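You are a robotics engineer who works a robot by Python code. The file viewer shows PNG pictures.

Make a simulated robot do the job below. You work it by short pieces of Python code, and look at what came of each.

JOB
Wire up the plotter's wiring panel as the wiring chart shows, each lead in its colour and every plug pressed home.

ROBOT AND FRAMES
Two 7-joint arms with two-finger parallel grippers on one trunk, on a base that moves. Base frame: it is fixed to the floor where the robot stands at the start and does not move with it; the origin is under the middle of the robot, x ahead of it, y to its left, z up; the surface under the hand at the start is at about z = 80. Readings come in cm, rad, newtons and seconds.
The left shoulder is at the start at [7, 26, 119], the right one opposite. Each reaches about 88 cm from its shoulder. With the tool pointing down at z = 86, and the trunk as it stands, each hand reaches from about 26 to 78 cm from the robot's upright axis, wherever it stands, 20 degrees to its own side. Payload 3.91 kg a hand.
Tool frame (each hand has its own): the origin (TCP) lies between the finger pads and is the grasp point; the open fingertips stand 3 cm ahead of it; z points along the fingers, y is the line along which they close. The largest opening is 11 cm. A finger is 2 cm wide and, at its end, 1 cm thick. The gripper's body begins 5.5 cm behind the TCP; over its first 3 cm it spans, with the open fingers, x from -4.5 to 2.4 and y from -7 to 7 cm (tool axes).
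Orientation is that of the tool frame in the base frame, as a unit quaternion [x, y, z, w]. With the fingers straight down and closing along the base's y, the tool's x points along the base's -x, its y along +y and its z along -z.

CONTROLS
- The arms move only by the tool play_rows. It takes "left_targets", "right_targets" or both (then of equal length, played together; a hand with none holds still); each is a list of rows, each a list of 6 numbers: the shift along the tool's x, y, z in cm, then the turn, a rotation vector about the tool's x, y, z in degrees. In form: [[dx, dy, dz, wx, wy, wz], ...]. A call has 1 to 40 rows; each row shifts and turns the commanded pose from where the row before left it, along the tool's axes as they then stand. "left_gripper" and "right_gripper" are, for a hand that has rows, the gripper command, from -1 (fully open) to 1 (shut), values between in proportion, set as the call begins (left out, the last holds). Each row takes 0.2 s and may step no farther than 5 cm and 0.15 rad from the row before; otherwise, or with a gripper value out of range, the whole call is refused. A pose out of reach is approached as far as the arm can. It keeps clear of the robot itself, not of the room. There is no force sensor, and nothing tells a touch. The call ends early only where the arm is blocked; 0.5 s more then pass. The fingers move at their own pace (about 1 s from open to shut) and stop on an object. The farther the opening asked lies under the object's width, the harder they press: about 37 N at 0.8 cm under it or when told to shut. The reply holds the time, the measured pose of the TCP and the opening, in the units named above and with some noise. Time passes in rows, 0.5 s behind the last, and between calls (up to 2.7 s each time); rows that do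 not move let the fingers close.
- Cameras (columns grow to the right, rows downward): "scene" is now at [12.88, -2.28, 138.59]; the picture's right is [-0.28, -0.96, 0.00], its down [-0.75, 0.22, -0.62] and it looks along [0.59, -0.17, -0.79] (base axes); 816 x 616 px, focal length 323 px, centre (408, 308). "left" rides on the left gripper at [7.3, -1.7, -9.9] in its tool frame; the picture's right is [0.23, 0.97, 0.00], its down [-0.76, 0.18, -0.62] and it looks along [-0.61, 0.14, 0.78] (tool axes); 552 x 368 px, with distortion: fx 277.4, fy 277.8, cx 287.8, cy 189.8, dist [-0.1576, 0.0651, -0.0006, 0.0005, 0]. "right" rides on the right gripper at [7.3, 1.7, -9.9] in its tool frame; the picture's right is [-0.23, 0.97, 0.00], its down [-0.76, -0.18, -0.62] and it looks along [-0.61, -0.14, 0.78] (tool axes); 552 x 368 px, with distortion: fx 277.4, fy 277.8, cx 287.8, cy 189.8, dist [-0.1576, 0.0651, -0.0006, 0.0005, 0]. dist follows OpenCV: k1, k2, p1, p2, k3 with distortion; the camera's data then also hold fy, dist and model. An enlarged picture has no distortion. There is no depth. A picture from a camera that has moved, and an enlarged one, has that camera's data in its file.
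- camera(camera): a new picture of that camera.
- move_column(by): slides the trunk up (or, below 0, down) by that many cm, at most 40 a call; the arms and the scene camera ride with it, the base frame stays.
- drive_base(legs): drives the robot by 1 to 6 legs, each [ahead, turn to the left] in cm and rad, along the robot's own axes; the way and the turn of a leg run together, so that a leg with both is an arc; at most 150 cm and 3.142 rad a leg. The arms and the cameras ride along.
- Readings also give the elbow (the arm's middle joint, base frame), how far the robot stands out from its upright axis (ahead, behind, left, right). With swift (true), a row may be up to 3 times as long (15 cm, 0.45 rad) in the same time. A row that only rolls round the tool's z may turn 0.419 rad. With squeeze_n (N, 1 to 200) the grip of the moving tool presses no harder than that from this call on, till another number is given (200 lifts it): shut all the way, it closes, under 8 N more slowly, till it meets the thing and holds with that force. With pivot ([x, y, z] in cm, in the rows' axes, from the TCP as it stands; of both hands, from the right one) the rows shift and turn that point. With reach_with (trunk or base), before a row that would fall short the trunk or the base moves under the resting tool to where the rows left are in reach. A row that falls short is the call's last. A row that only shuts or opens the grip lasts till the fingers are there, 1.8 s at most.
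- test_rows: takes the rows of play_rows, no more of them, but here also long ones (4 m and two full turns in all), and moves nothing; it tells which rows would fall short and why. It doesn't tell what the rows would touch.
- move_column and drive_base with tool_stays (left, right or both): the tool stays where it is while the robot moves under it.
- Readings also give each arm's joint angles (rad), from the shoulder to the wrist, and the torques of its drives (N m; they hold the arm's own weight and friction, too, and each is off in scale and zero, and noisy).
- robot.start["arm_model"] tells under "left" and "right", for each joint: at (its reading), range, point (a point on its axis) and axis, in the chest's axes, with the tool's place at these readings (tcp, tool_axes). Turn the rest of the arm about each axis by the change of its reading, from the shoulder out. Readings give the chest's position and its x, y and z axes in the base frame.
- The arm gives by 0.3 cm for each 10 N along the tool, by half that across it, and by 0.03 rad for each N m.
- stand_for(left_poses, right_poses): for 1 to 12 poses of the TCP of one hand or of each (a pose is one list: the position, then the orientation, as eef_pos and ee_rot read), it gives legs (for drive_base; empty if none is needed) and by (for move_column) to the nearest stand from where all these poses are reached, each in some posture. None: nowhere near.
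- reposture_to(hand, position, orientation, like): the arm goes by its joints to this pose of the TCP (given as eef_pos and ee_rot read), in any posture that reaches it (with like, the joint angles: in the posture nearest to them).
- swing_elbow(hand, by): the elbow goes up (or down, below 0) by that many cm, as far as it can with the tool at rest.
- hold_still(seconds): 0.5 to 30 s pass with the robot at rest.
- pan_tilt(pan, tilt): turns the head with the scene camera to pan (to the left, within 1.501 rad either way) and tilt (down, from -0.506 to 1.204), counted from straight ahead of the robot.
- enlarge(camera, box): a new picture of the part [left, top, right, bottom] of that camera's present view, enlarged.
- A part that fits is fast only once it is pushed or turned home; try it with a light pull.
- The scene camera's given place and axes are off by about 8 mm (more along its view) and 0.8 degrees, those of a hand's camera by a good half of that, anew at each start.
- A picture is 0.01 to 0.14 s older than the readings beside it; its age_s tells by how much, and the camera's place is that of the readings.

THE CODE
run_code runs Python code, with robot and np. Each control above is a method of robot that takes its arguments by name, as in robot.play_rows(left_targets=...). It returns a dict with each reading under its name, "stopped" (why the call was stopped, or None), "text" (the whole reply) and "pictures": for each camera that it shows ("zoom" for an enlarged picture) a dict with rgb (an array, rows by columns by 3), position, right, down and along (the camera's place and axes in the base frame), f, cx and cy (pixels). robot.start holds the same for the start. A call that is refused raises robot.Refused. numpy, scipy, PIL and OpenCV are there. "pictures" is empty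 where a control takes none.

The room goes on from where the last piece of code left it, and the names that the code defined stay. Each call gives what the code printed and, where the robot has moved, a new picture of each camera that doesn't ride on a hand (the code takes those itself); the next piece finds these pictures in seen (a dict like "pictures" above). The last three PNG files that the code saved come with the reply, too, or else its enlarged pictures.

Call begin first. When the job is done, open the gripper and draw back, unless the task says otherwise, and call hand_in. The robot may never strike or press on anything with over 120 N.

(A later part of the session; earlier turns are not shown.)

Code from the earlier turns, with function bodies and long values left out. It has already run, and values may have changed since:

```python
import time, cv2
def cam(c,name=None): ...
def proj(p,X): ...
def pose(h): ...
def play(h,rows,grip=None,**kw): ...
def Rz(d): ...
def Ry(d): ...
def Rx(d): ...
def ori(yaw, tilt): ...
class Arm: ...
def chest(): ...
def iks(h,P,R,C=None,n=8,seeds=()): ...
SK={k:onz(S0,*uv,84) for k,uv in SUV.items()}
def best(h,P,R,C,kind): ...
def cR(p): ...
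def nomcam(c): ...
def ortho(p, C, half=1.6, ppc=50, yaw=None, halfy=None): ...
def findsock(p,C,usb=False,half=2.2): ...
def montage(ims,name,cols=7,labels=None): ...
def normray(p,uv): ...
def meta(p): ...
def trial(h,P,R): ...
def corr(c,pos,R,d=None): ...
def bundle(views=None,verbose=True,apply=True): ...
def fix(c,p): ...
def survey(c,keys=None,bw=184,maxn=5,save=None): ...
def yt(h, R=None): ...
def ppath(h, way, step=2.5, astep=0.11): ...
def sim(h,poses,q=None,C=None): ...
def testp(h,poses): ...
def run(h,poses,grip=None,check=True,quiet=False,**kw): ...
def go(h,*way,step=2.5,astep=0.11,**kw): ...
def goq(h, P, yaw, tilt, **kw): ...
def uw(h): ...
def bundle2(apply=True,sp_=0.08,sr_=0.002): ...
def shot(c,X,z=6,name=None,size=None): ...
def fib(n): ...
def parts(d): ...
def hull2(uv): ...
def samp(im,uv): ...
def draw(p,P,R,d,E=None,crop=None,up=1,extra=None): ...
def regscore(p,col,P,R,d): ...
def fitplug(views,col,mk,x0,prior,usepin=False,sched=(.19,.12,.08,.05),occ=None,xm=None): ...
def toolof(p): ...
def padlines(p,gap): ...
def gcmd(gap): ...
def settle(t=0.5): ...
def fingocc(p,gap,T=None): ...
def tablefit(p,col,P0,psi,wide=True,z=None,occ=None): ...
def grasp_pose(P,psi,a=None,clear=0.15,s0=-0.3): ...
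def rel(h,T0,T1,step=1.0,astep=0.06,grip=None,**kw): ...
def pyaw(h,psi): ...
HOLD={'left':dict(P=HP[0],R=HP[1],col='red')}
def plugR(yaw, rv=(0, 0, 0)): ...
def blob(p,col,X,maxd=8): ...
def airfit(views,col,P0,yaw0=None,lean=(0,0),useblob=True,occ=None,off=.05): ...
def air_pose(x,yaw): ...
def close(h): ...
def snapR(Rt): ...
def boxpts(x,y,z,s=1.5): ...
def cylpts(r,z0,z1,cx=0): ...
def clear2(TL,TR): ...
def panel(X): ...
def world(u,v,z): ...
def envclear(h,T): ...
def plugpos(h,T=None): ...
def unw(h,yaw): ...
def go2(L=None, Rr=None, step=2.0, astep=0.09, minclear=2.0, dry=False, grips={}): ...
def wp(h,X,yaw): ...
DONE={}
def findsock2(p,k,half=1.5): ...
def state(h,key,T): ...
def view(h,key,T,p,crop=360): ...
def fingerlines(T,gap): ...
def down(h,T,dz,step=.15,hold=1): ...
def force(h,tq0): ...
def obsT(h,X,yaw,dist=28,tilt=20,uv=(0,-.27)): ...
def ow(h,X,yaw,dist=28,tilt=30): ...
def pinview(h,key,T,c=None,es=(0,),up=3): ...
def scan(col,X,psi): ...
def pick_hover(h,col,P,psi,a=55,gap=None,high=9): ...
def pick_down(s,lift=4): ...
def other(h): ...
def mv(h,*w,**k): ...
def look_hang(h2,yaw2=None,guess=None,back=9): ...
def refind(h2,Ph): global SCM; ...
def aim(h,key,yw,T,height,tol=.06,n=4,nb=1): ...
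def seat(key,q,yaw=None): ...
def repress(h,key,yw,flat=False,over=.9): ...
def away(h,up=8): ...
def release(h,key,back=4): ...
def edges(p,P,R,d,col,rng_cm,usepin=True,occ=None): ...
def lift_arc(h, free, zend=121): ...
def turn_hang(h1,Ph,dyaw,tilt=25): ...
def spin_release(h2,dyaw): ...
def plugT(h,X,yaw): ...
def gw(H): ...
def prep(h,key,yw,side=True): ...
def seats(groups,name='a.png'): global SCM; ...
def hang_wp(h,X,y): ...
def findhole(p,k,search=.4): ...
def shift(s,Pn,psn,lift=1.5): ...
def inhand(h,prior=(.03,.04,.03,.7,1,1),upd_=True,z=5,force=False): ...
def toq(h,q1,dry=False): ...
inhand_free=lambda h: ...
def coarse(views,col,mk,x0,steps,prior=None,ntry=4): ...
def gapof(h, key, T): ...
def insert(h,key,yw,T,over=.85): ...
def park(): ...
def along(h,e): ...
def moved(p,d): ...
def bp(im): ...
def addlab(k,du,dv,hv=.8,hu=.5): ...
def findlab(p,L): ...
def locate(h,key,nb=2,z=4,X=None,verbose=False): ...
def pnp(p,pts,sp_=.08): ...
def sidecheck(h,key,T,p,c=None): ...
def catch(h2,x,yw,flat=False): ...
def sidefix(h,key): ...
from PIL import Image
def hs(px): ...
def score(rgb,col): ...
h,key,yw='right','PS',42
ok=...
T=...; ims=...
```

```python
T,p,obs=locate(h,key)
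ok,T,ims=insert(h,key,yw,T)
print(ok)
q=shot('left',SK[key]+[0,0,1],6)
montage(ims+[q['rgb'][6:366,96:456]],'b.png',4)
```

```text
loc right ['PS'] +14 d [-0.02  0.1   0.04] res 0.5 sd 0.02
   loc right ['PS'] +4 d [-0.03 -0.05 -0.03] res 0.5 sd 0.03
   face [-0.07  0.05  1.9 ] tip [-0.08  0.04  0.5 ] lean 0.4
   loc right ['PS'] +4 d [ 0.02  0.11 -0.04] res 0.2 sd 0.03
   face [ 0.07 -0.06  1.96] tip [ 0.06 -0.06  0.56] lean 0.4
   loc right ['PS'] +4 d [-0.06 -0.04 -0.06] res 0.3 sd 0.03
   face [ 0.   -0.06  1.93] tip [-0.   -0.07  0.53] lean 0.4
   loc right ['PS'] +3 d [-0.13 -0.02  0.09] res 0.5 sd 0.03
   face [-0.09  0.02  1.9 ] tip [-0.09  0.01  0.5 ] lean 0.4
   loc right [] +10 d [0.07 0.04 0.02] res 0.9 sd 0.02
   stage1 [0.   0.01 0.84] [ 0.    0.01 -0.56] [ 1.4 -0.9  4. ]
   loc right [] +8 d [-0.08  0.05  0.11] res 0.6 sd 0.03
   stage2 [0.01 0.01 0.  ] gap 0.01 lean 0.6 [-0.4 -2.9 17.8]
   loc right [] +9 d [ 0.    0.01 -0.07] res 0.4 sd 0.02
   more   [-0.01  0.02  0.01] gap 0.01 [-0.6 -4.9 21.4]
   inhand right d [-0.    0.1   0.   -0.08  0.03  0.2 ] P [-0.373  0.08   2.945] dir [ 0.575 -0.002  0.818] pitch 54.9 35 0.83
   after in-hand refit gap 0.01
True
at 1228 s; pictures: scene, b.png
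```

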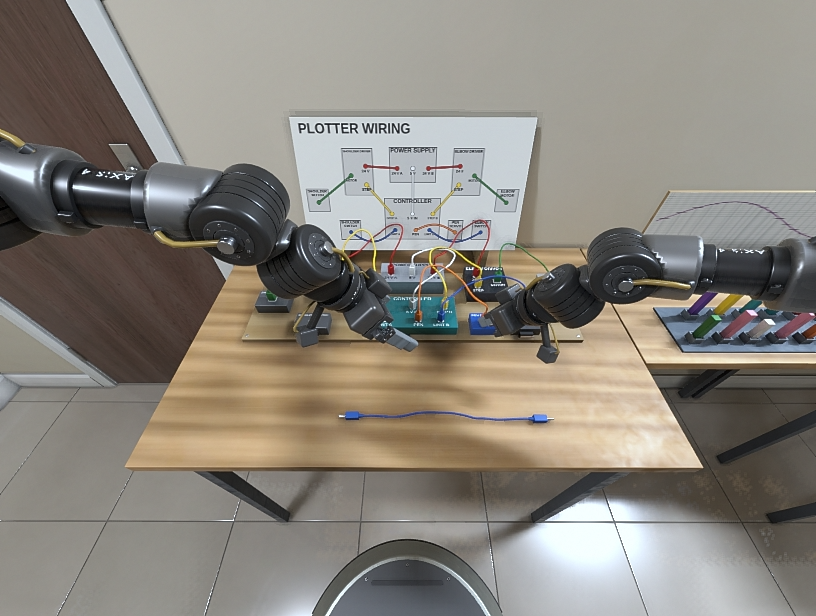

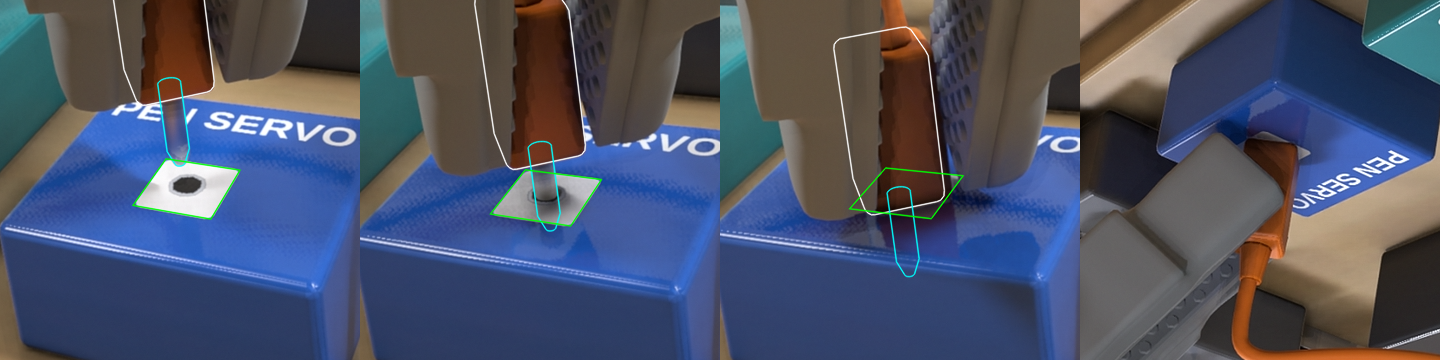

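```python
release(h,key);away(h,8)
ok=go2([(world(-16,12,101),-75,25),(world(-18,24,106),-110,5)],[(world(-14,-20,102),-295,25),(world(-17,-20,106),-250,5)],grips={'left':gcmd(4),'right':gcmd(4)})
settle();SCM=meta(cam('scene'));p=shot('scene',world(-4,-4,88),2.6,'a.png')
r=scan('blue',np.array([45.65,-7.32,80.6]),96.7);print(r[0],r[1],panel(r[0]))
ok=ok and mv('right',(world(-16,-8,106),-200,5),(world(-18,0,104),-110,-20),(world(-23,7,96),-84,-50))
if ok:
    s=pick_hover('right','blue',r[0],r[1])
    montage(s['ims'],'hov.png',1)
```

```text
rows 7 hands clear 13.0 chart clear 22.2 span 0.0 
   rows 19 hands clear 15.8 chart clear 26.2 span 0.0 
[45.652 -7.312 80.6  ] 96.83473483663073 [-23.438  10.959  -3.17 ]
   rows 43 hands clear 11.6 chart clear 26.5 span 0.0 
   rows 5 hands clear 12.1 chart clear 34.8 span 0.0 
   rows 7 hands clear 13.8 chart clear 34.3 span 0.0 
   hover fit [45.649 -7.356 80.6  ] 97.7 53 0.96
at 1251 s; pictures: scene, a.png, hov.png
```

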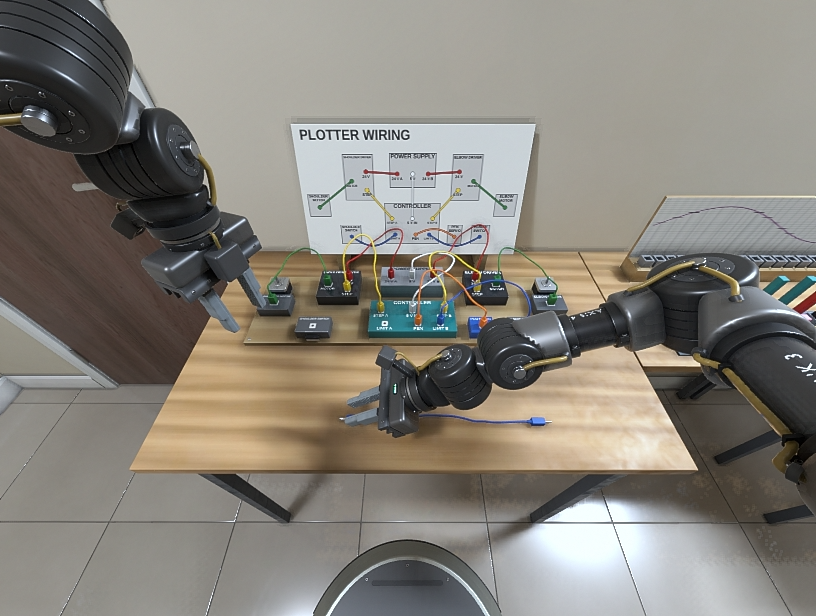

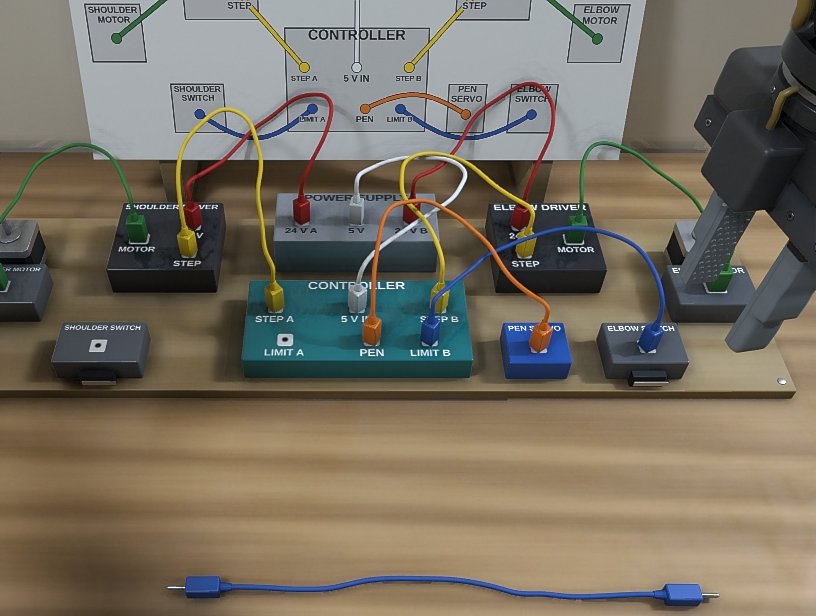

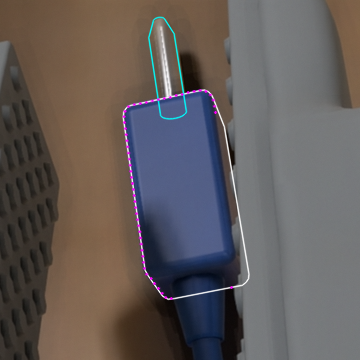

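```python
ims=pick_down(s)
montage(ims,'hov.png',3)
print(HOLD['right'])
```

```text
fit [45.645 -7.331 80.6  ] 97.3 54 0.91 off [ 0.02 -0.07  0.55] reading z off 0.61
   fit [45.662 -7.2   80.6  ] 97.0 55 0.89 off [-0.08  0.01  0.1 ] reading z off 0.05
gap 1.07
   inhand right d [ 0.01 -0.03 -0.02  0.13  0.01 -0.39] P [-0.51  -0.034  3.02 ] dir [ 0.576 -0.007  0.817] pitch 54.8 39 0.87
   size-based minus prior depth -0.09 -> [-0.474 -0.024  2.958]
{'P': array([-0.474, -0.024,  2.958]), 'R': array([[ 0.576, -0.004,  0.817],
       [-0.007, -1.   ,  0.   ],
       [ 0.817, -0.006, -0.576]]), 'col': 'blue'}
at 1259 s; pictures: scene, hov.png
```

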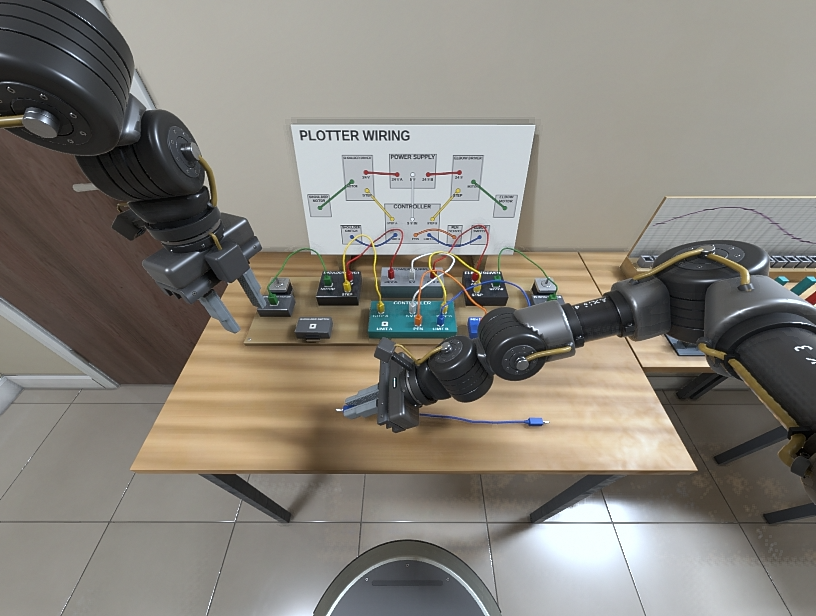

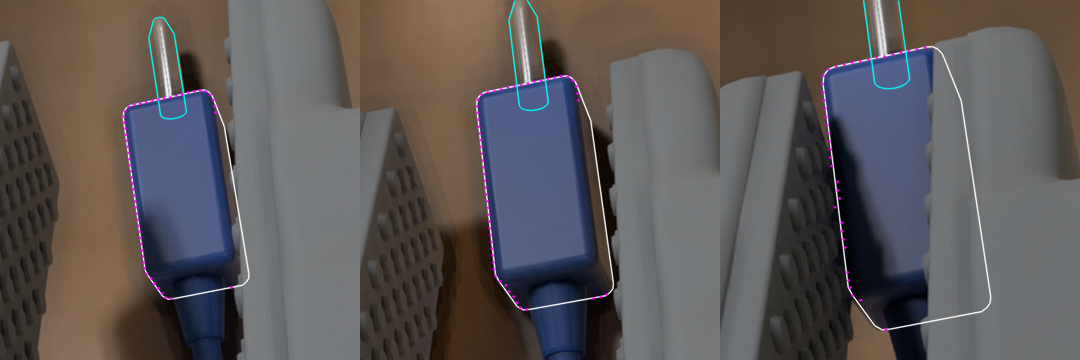

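```python
h='right';u=uw(h)
ok=mv(h,(world(-21,1,97),u,-55),(world(-20,-5,110),u,-48),(world(-20,-8,121),u,-40))
X=world(-16,0,95)
if ok: ok=mv('right',(world(-17,-5,122),-180,-10),hang_wp('right',X,62))
print(ok)
if ok:
    r=look_hang('left',guess=X)
    x,ims=r;print(x);montage(ims,'b.png',3)
    d=x[:3]-plugpos('right');print(d,np.degrees(np.arctan2(d[1],d[0])),yt('right'))
```

```text
rows 27 hands clear 15.1 chart clear 32.9 span 0.0 
   rows 49 hands clear 17.3 chart clear 99.0 span 0.0 
True
   rows 14 hands clear 16.6 chart clear 31.0 span 0.0 
   blob [ 53.2   -17.085  94.887] [0.04 0.04] guess [ 54.227 -17.407  95.   ]
   air [ 53.367 -17.216  94.79 ] yaw/lean [82.   0.   0.6] off [-0.152  0.113 -0.098] 149 0.97 sd [0.04 0.06 0.02 0.97 0.42 0.57]
[ 53.367 -17.216  94.79   82.001   0.05    0.562  -0.152   0.113  -0.098]
[  1.024   3.422 -25.891] 73.33488644092276 (np.float64(62.479177878252415), np.float64(35.073451624178794))
at 1281 s; pictures: scene, b.png
```

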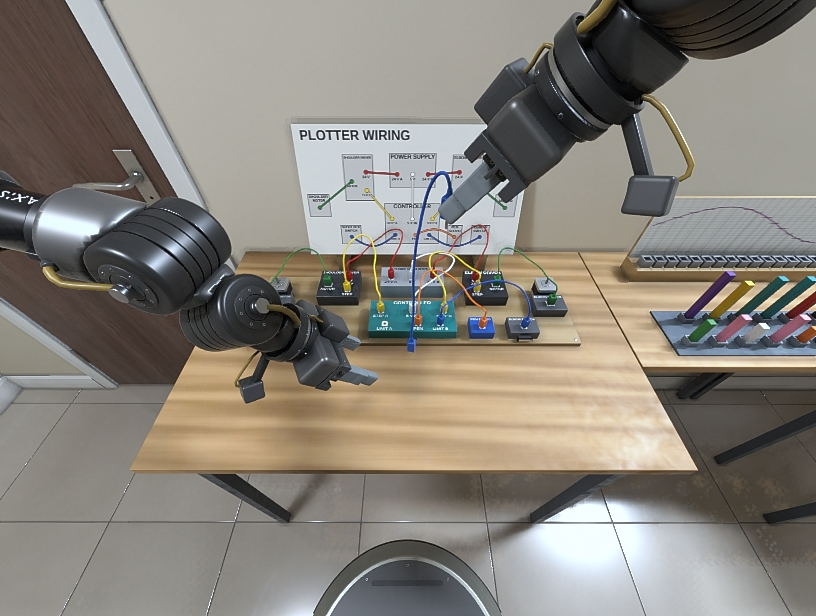

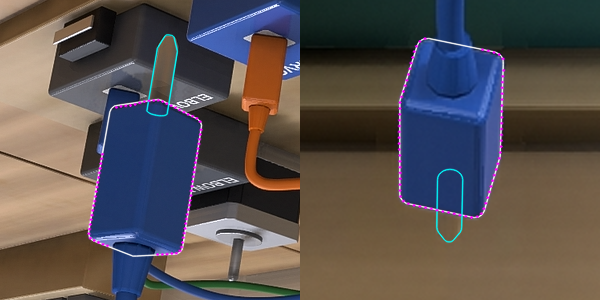

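```python
ims=catch('left',x,x[3]-180)
montage(ims,'b.png',4)
print(HOLD['left'])
```

```text
rows 11 hands clear 15.6 chart clear 26.4 span 0.0 
   air [ 53.376 -17.202  94.653] yaw/lean [-97.7   0.    0.5] off [-0.097  0.107 -0.039] 156 1.0 sd [0.01 0.07 0.03 0.55 0.44 0.32]
   in tool [0.095 0.071 2.859] [-0.01 -0.1  -0.07  0.1   0.02 -0.02] 60 0.93
gap 1.07
   inhand left d [-0.07  0.05 -0.05  0.08 -0.04  0.2 ] P [0.178 0.039 2.827] dir [0.571 0.004 0.821] pitch 55.2 50 0.9
   size-based minus prior depth -0.16 -> [0.204 0.033 2.784]
{'P': array([0.204, 0.033, 2.784]), 'R': array([[ 0.571,  0.001,  0.821],
       [ 0.004, -1.   , -0.001],
       [ 0.821,  0.003, -0.571]]), 'col': 'blue', 'flat': False}
at 1291 s; pictures: scene, b.png
```

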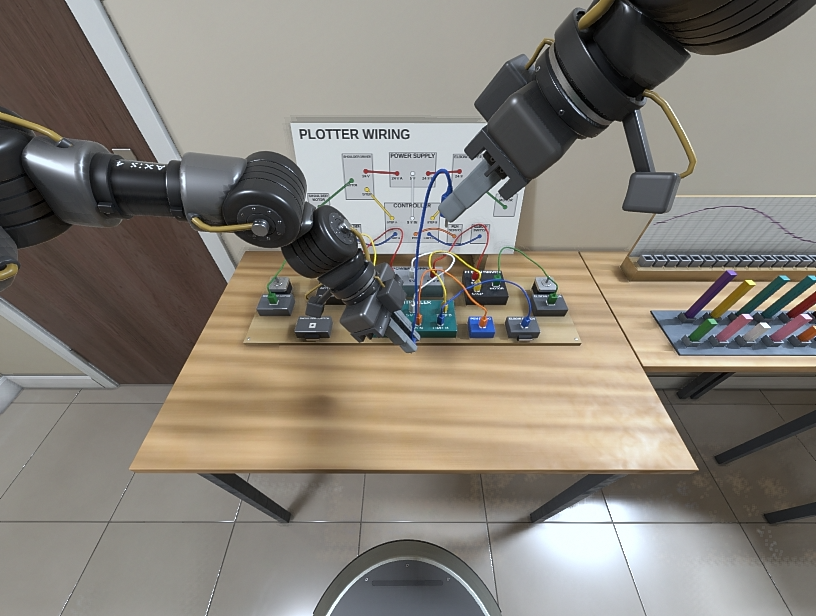

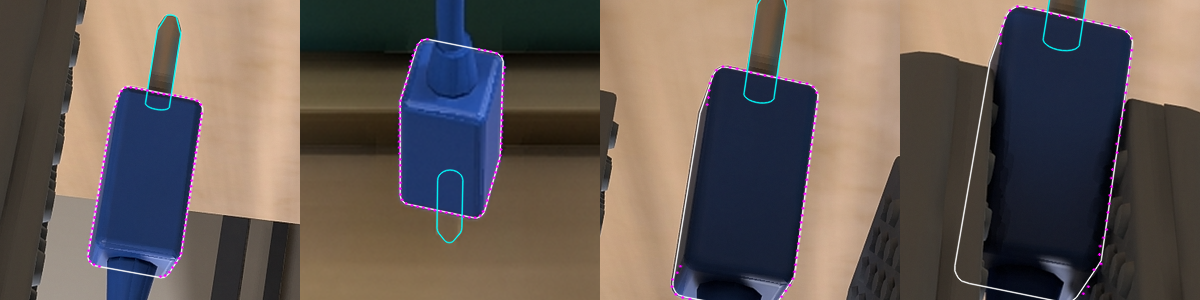

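```python
h,key,yw='left','SS',-22
ok=go2([wp('left',world(-16,7,93.6),-78),wp('left',world(-13,15,93),-48),wp('left',SK[key]+[0,0,6],yw)],
       [wp('right',world(-18,-5,114),60),wp('right',world(-16,-1,103),56),wp('right',world(-12.5,4.5,92.5),52)])
print(ok)
if ok:
    settle();SCM=meta(cam('scene'));p=shot('scene',world(-4,12,90),3,'a.png')
    T,ims=prep(h,key,yw);montage(ims,'b.png',2)
```

```text
rows 23 hands clear 9.9 chart clear 20.2 span 25.9 
True
   rows 5 hands clear 10.9 chart clear 19.9 span 19.9 
   inhand left d [ 0.    0.    0.    0.1  -0.04  0.12] P [0.202 0.033 2.784] dir [0.573 0.006 0.82 ] pitch 55.1 51 0.92
   loc left ['SS', 'C_LA'] +14 d [ 0.07  0.12 -0.01] res 0.4 sd 0.02
    [-0.05 -0.02  2.58] [-0.04 -0.01  1.18] 0.4
   loc right ['SS', 'C_LA'] +11 d [-0.02  0.03 -0.04] res 0.4 sd 0.03
   side: along ray -0.12, across 0.02 21 0.95 sd [0.01 0.01]
   applied
at 1298 s; pictures: scene, a.png, b.png
```

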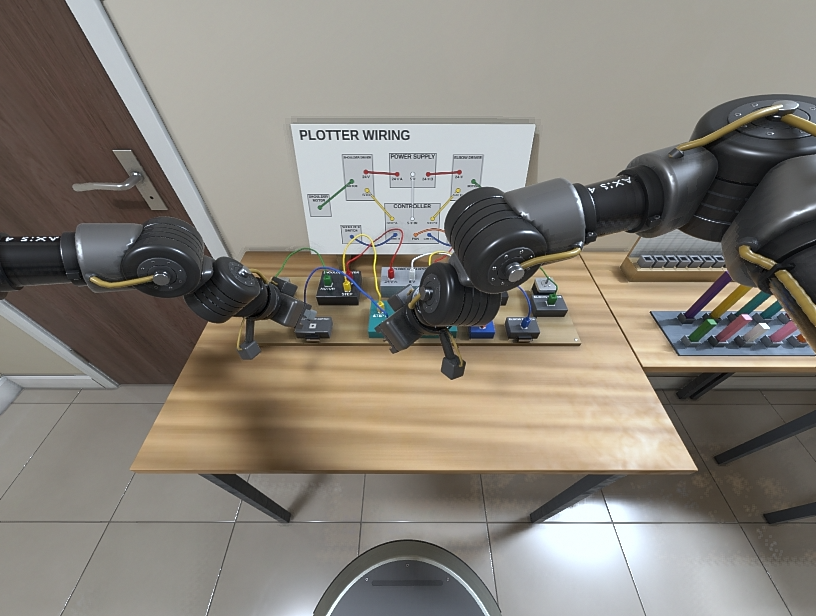

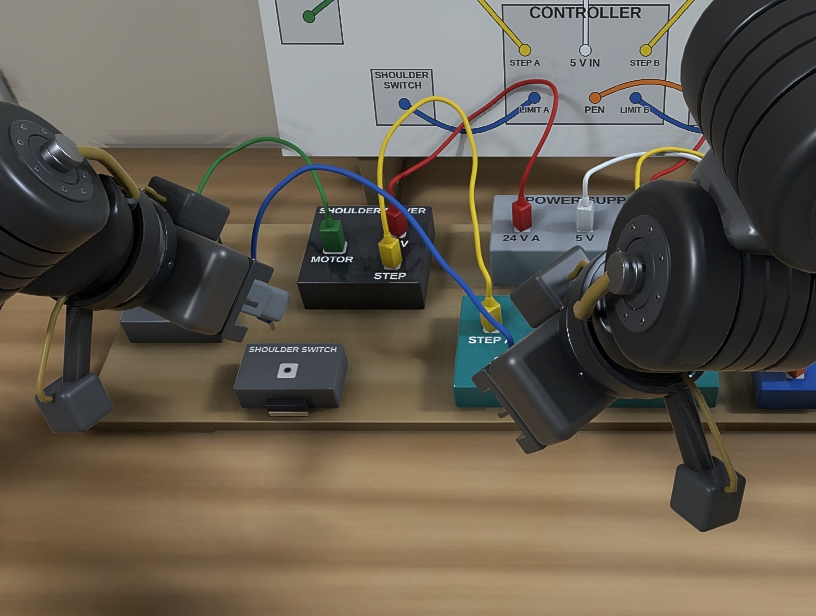

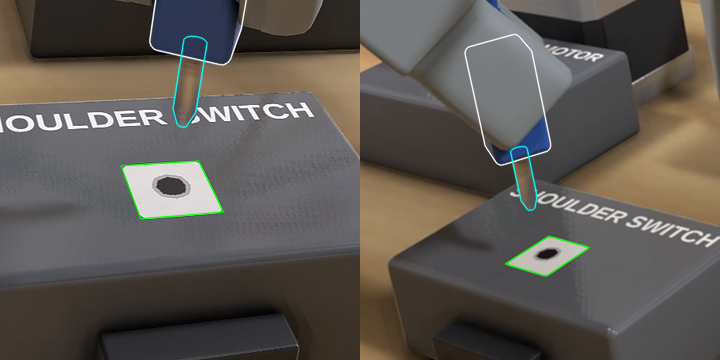

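```python
T,p,obs=locate(h,key)
ok,T,ims=insert(h,key,yw,T)
print(ok)
q=shot('right',SK[key]+[0,0,1],6)
montage(ims+[q['rgb'][6:366,96:456][::-1,::-1]],'b.png',4)
```

```text
loc left ['SS', 'C_LA'] +14 d [ 0.07  0.12 -0.01] res 0.4 sd 0.02
   loc left ['SS', 'C_LA'] +12 d [-0.01 -0.09  0.04] res 0.6 sd 0.02
   face [ 0.02 -0.01  1.93] tip [0.02 0.   0.53] lean 0.4
   loc left ['C_LA'] +9 d [-0.03 -0.06 -0.06] res 0.3 sd 0.02
   stage1 [0.02 0.   0.92] [ 0.03  0.01 -0.48] [ 0.6 -0.6  2.7]
   loc left ['C_LA'] +7 d [-0.05 -0.02 -0.08] res 0.3 sd 0.03
   stage2 [ 0.01 -0.   -0.01] gap -0.00 lean 0.7 [ 0.5 -0.8 10.3]
   loc left ['C_LA'] +7 d [-0.04 -0.01 -0.04] res 0.4 sd 0.03
   more   [ 0.01 -0.01 -0.  ] gap 0.00 [ 0.2  1.  13.6]
   inhand left d [ 0.   -0.    0.02  0.05 -0.01  0.08] P [0.249 0.017 2.676] dir [0.573 0.007 0.819] pitch 55.0 51 0.92
   after in-hand refit gap 0.02
True
at 1308 s; pictures: scene, b.png
```

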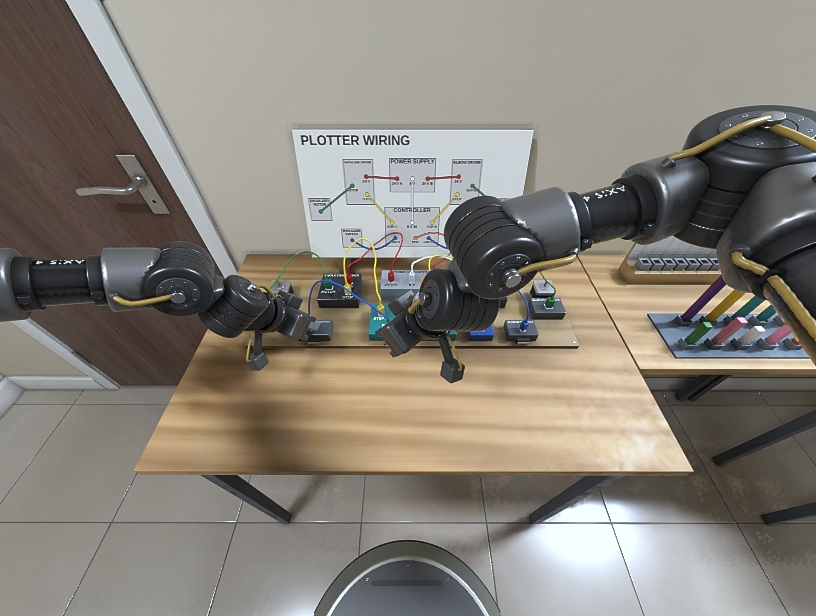

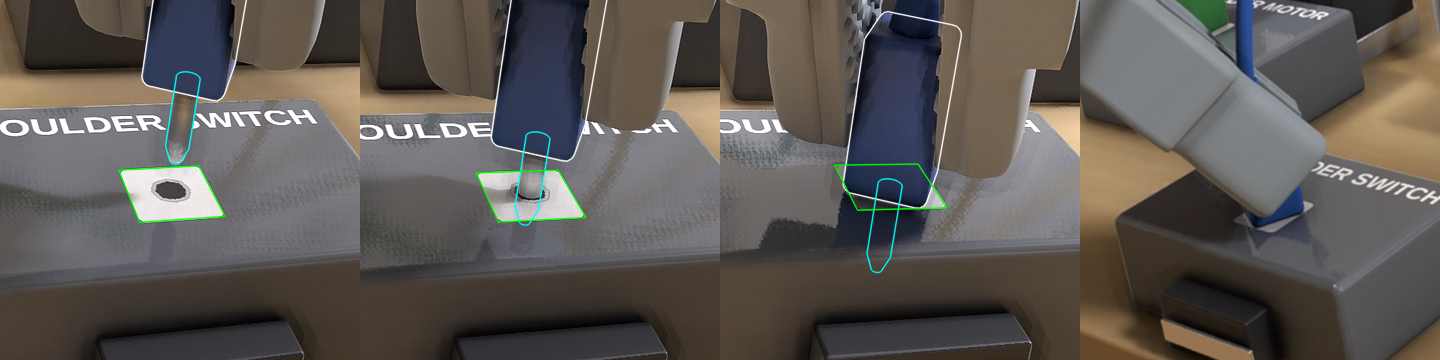

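```python
release(h,key);away(h,8)
h,key,yw='right','C_LA',32
ok=go2([(world(-13,25,97),-45,35),(world(-13,25,96),-58,35)],[wp('right',world(-9,5.5,91.5),40),wp('right',SK[key]+[0,0,6],yw)])
print(ok)
if ok:
    mv('left',(world(-13,25,96),-58,35),grips={'left':gcmd(10)})
    settle();SCM=meta(cam('scene'));p=shot('scene',world(-4,8,90),3,'a.png')
    T,ims=prep(h,key,yw);montage(ims,'b.png',2)
    q=shot('left',SK[key]+[0,0,4],1.8);Image.fromarray(q['rgb'][::-1,::-1]).save('c.png')
```

```text
rows 7 hands clear 11.5 chart clear 22.1 span 0.0 
   rows 12 hands clear 10.2 chart clear 20.4 span 0.0 
True
   rows 1 hands clear 12.4 chart clear 26.2 span 0.0 
   rows 5 hands clear 11.8 chart clear 20.1 span 0.0 
   inhand right d [-0.    0.    0.01  0.11  0.04 -0.08] P [-0.486 -0.023  2.951] dir [ 0.578 -0.008  0.816] pitch 54.7 47 0.96
   loc right ['C_LA'] +10 d [-0.03  0.02 -0.  ] res 0.3 sd 0.02
    [-0.18 -0.02  2.85] [-0.18 -0.03  1.45] 0.5
   loc left ['C_LA'] +12 d [-0.07 -0.03 -0.04] res 0.6 sd 0.03
   side: along ray -0.04, across -0.01 47 1.0 sd [0.01 0.01]
   applied
at 1319 s; pictures: scene, a.png, b.png, c.png
```

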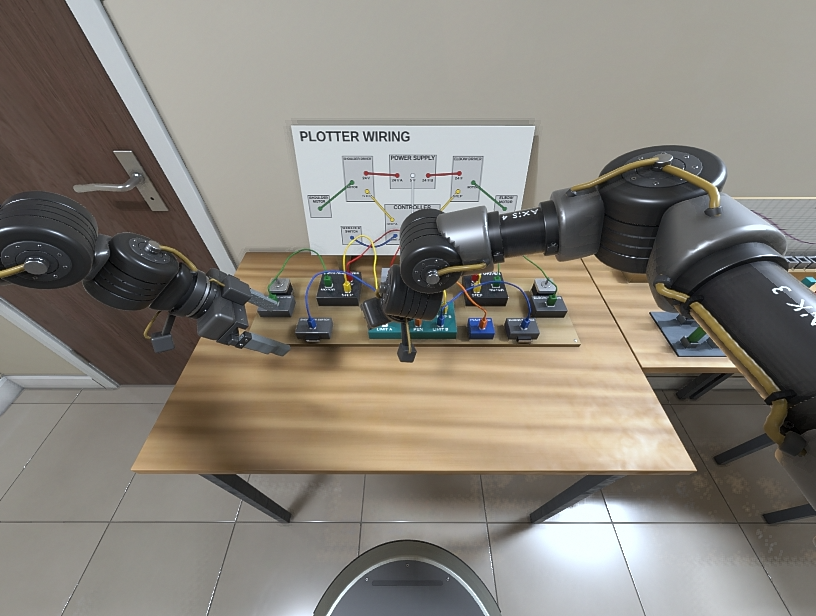

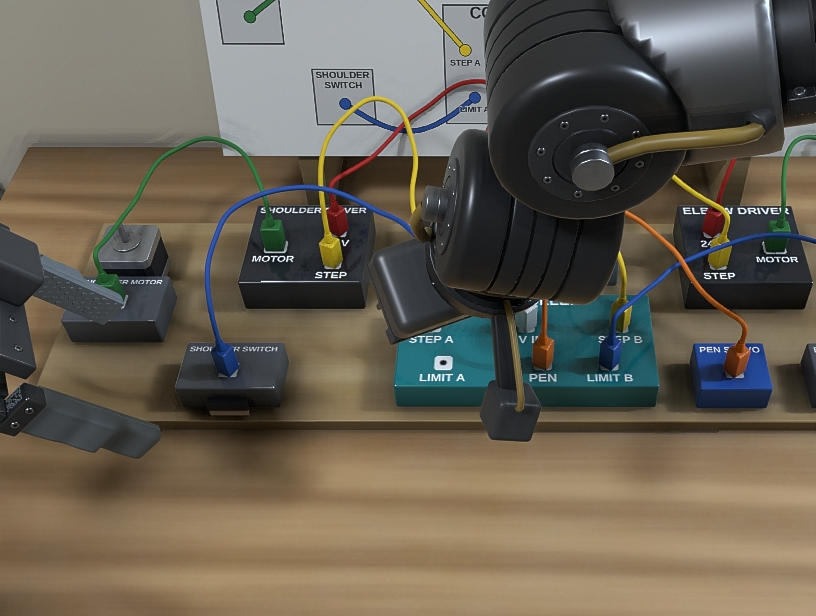

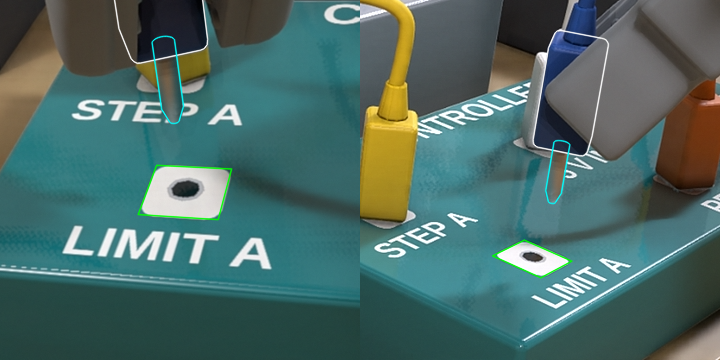

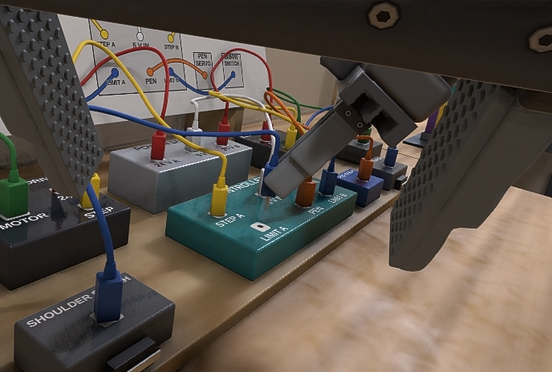

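```python
T,p,obs=locate(h,key)
ok,T,ims=insert(h,key,yw,T)
print(ok)
q=shot('left',SK[key]+[0,0,1],6)
montage(ims+[q['rgb'][6:366,96:456][::-1,::-1]],'b.png',4)
```

```text
loc right ['C_LA'] +10 d [-0.03  0.02 -0.  ] res 0.3 sd 0.02
   loc right ['C_LA'] +8 d [ 0.03  0.13 -0.02] res 0.4 sd 0.03
   face [0.22 0.02 1.97] tip [0.22 0.02 0.57] lean 0.3
   loc right ['C_LA'] +7 d [-0.05 -0.01  0.12] res 0.3 sd 0.03
   face [0.04 0.02 1.83] tip [0.05 0.03 0.43] lean 0.3
   loc right ['C_LA'] +8 d [-0.04  0.11 -0.04] res 0.5 sd 0.02
   stage1 [-0.02 -0.    0.96] [-0.01 -0.   -0.44] [ 0.2 -1.2  4.4]
   loc right [] +6 d [-0.01  0.01 -0.04] res 0.6 sd 0.02
   stage2 [-0.04 -0.    0.03] gap 0.01 lean 1.2 [ 2.4 -2.2 15.4]
   loc right [] +7 d [-0.02  0.1   0.04] res 0.3 sd 0.02
   more   [-0.04 -0.01  0.03] gap 0.01 [ 0.3 -3.3 21.3]
   inhand right d [ 0.   -0.01  0.01  0.07  0.03 -0.09] P [-0.476 -0.023  2.913] dir [ 0.579 -0.01   0.815] pitch 54.6 47 0.96
   after in-hand refit gap 0.02
True
at 1330 s; pictures: scene, b.png
```

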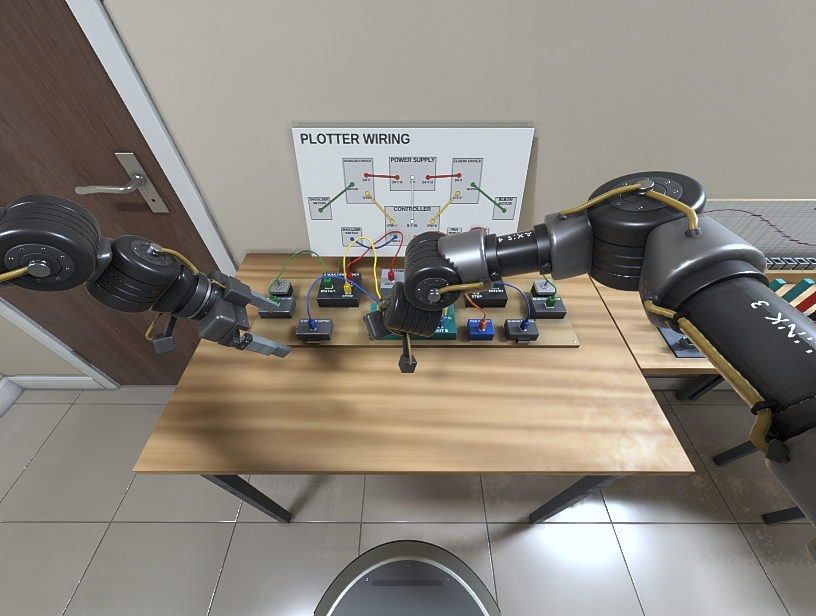

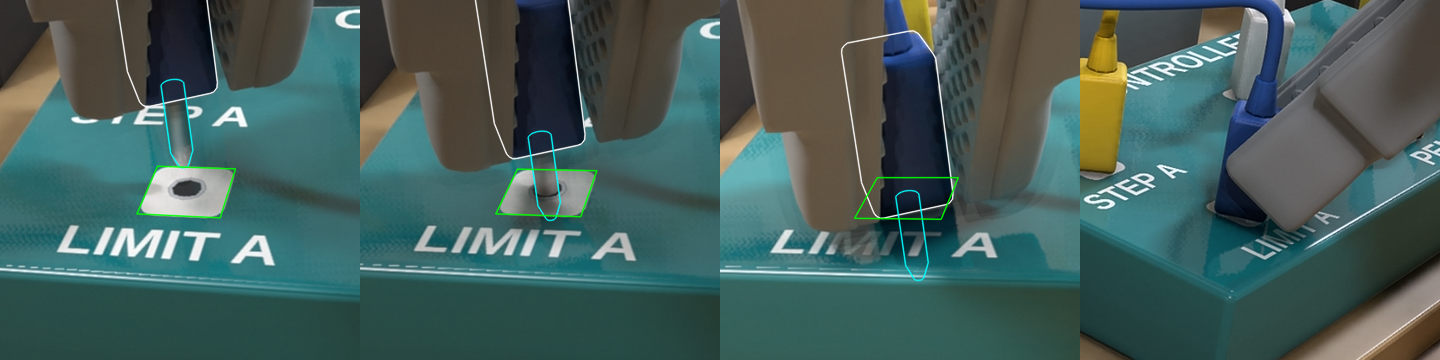

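```python
release(h,key);away(h,8)
ok=go2([(world(-16,28,101),-80,22),(world(-18,32,107),-110,5)],[(world(-16,-6,104),-300,22),(world(-18,-28,107),-260,5)],grips={'left':gcmd(4),'right':gcmd(4)})
settle();SCM=meta(cam('scene'))
p=shot('scene',world(4,0,90),2.2,'a.png')
p=shot('scene',world(-1,16,86),4.2,'b.png')
p=shot('scene',world(-1,-16,86),4.2,'c.png')
print(len(DONE))
```

```text
rows 7 hands clear 12.5 chart clear 22.4 span 0.0 
   rows 23 hands clear 14.6 chart clear 26.1 span 0.0 
20
at 1340 s; pictures: scene, a.png, b.png, c.png
```

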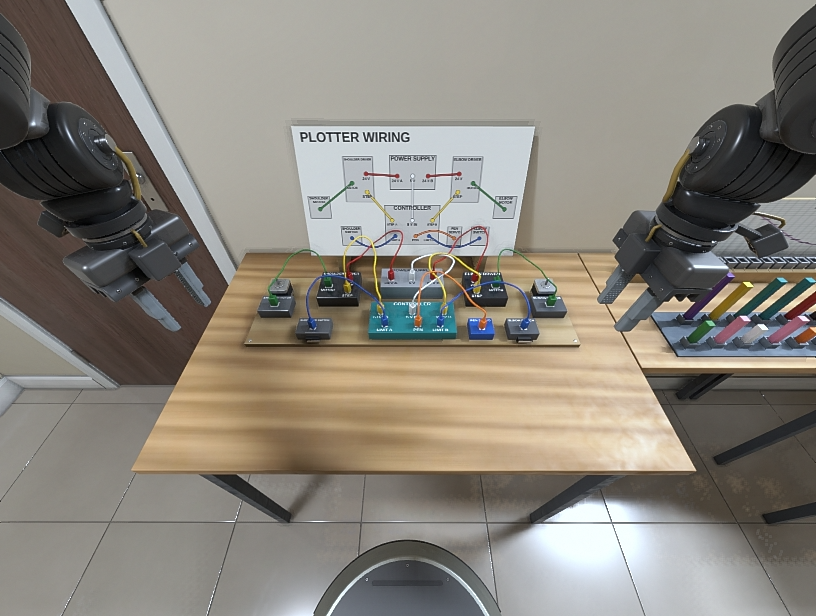

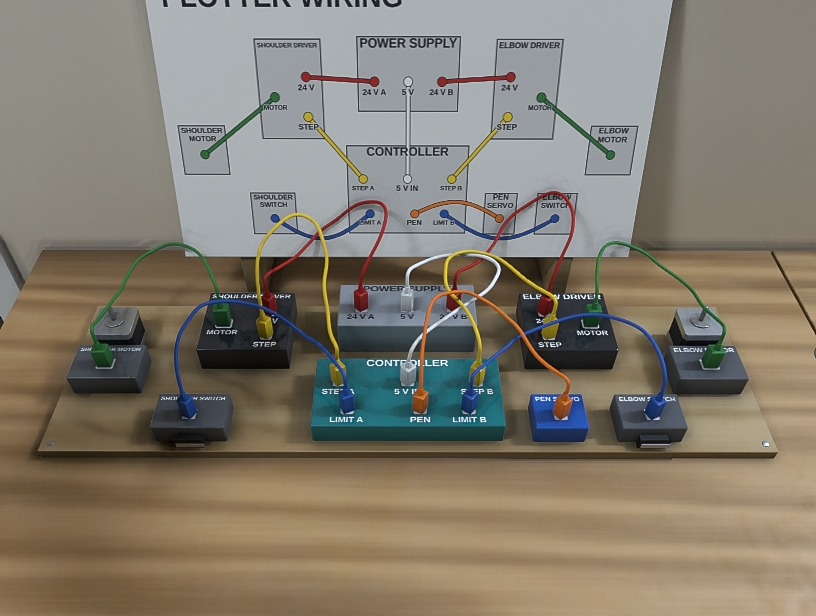

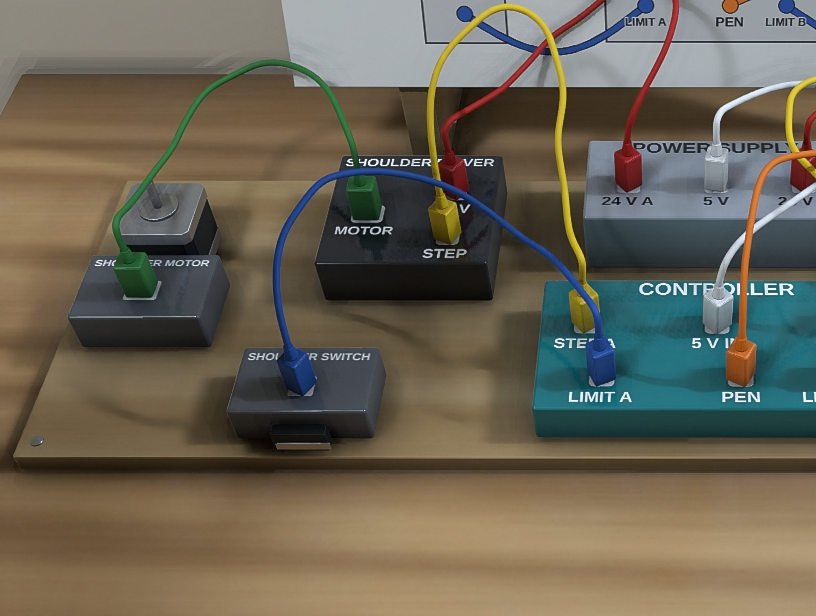

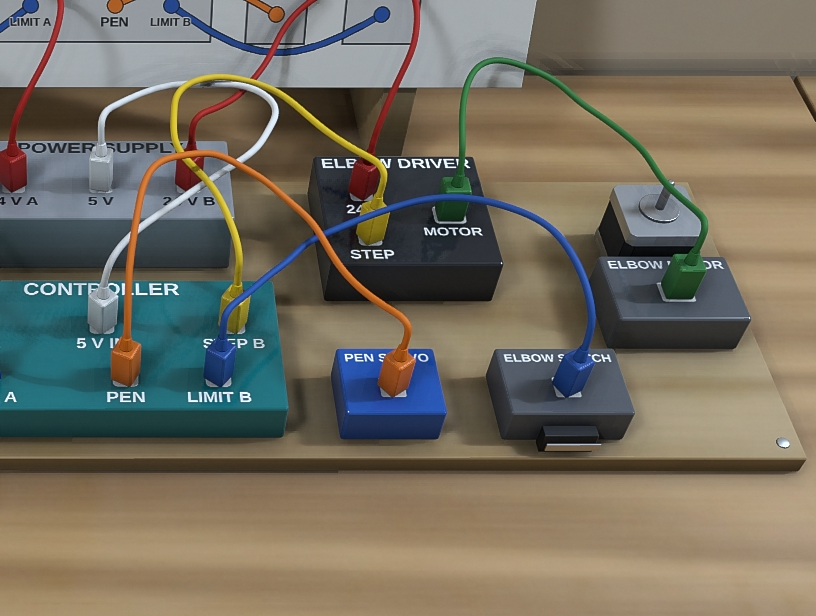

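```python
seats([['SM','SS'],['SD_M','SD_24','SD_ST'],['P_A','P_5','P_B'],['C_SA','C_5','C_SB','C_LA']],'a.png')
seats([['C_PEN','C_LB'],['ED_24','ED_ST','ED_M'],['PS','ES'],['EM']],'b.png')
```

```text
loc scene [] +5 d [ 0.   -0.01  0.01] res 0.4 sd 0.07
  seat SM gap 0.025 yaw 7 side -0.04 92 1.0
  seat SS gap 0.018 yaw -20 side -0.02 77 0.99
   loc scene [] +14 d [ 0.   -0.01  0.  ] res 0.5 sd 0.05
  seat SD_M gap 0.053 yaw 185 side -0.02 91 0.98
  seat SD_24 gap 0.027 yaw -30 side -0.04 71 0.75
  seat SD_ST gap 0.033 yaw -20 side -0.02 79 1.0
   loc scene [] +18 d [ 0.01 -0.01 -0.01] res 0.5 sd 0.05
  seat P_A gap 0.051 yaw 40 side -0.02 79 0.94
  seat P_5 gap -0.029 yaw -6 side 0.00 10 1.0
  seat P_B gap 0.060 yaw -32 side -0.02 57 0.81
   loc scene [] +19 d [ 0.   -0.01 -0.01] res 0.6 sd 0.05
  seat C_SA gap 0.067 yaw 41 side 0.01 60 0.98
  seat C_5 gap 0.000 yaw 46 side -0.05 60 0.92
  seat C_SB gap 0.052 yaw -26 side -0.02 57 1.0
  seat C_LA gap 0.023 yaw 35 side -0.03 76 1.0
   loc scene [] +19 d [ 0.   -0.01 -0.01] res 0.5 sd 0.05
  seat C_PEN gap 0.026 yaw -18 side 0.00 76 0.88
  seat C_LB gap 0.010 yaw -35 side -0.02 74 0.97
   loc scene [] +15 d [ 0.02 -0.01 -0.  ] res 0.4 sd 0.05
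  seat ED_24 gap 0.069 yaw 52 side -0.04 69 0.94
  seat ED_ST gap 0.039 yaw 32 side -0.01 68 0.99
  seat ED_M gap 0.045 yaw 5 side 0.02 80 0.99
   loc scene [] +11 d [ 0.01 -0.01 -0.01] res 0.3 sd 0.06
  seat PS gap 0.015 yaw 49 side -0.00 77 0.86
  seat ES gap 0.004 yaw 33 side -0.05 78 1.0
   loc scene [] +6 d [ 0.01 -0.01 -0.  ] res 0.4 sd 0.07
  seat EM gap 0.041 yaw 3 side 0.01 92 1.0
at 1340 s; pictures: a.png, b.png
```

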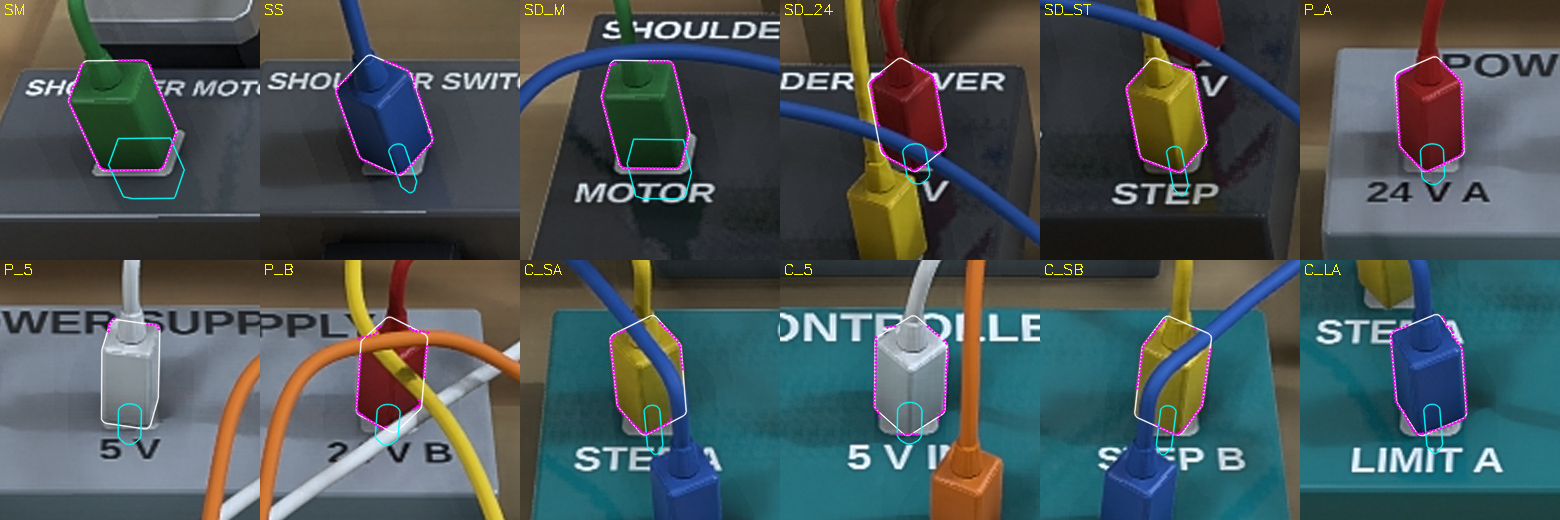

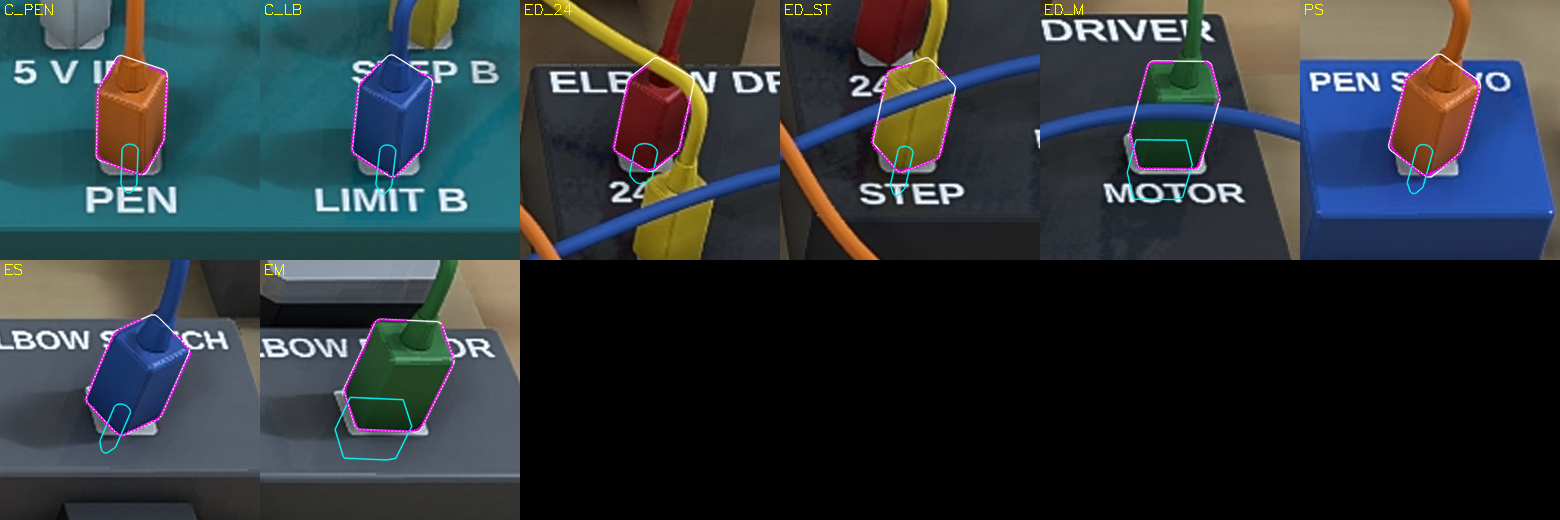

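```python
def foot(h,k,crop=(300,240)):
    q=shot(h,SK[k]+[0,0,.5],6);u=proj(q,SK[k]+[0,0,.5])[0];d=np.linalg.norm(SK[k]-q['position']);ppc=q['f']/d
    # upright patch, 3.6 x 2.9 cm
    up=proj(q,SK[k]+[0,0,1.5])[0]-u;up/=np.linalg.norm(up);rt=np.array([-up[1],up[0]]);sc=3.6*ppc/crop[0]
    M=np.c_[rt*sc,-up*sc,u-rt*sc*crop[0]/2+up*sc*crop[1]/2]
    im=cv2.warpAffine(np.ascontiguousarray(q['rgb']),M,crop,flags=cv2.INTER_CUBIC|cv2.WARP_INVERSE_MAP)
    return (255*(im/255.)**.7).astype(np.uint8)
ok=go2([(world(-15,26,98),-50,25),(world(-13,22,87.5),-12,35)],[(world(-15,-24,98),-305,25),(world(-13,-22,87.5),-336,35)],grips={'left':gcmd(10),'right':gcmd(10)})
print(ok);settle()
L=['SM','SS','SD_M','SD_24','SD_ST'];R_=['EM','ES','ED_M','ED_24','ED_ST','PS']
montage([foot('left',k) for k in L]+[foot('right',k) for k in R_],'a.png',cols=4,labels=L+R_)
montage([cam('left')['rgb'][::-1,::-1],cam('right')['rgb'][::-1,::-1]],'b.png',2)
```

```text
rows 25 hands clear 30.4 chart clear 27.7 span 0.0 
True
at 1346 s; pictures: scene, a.png, b.png
```

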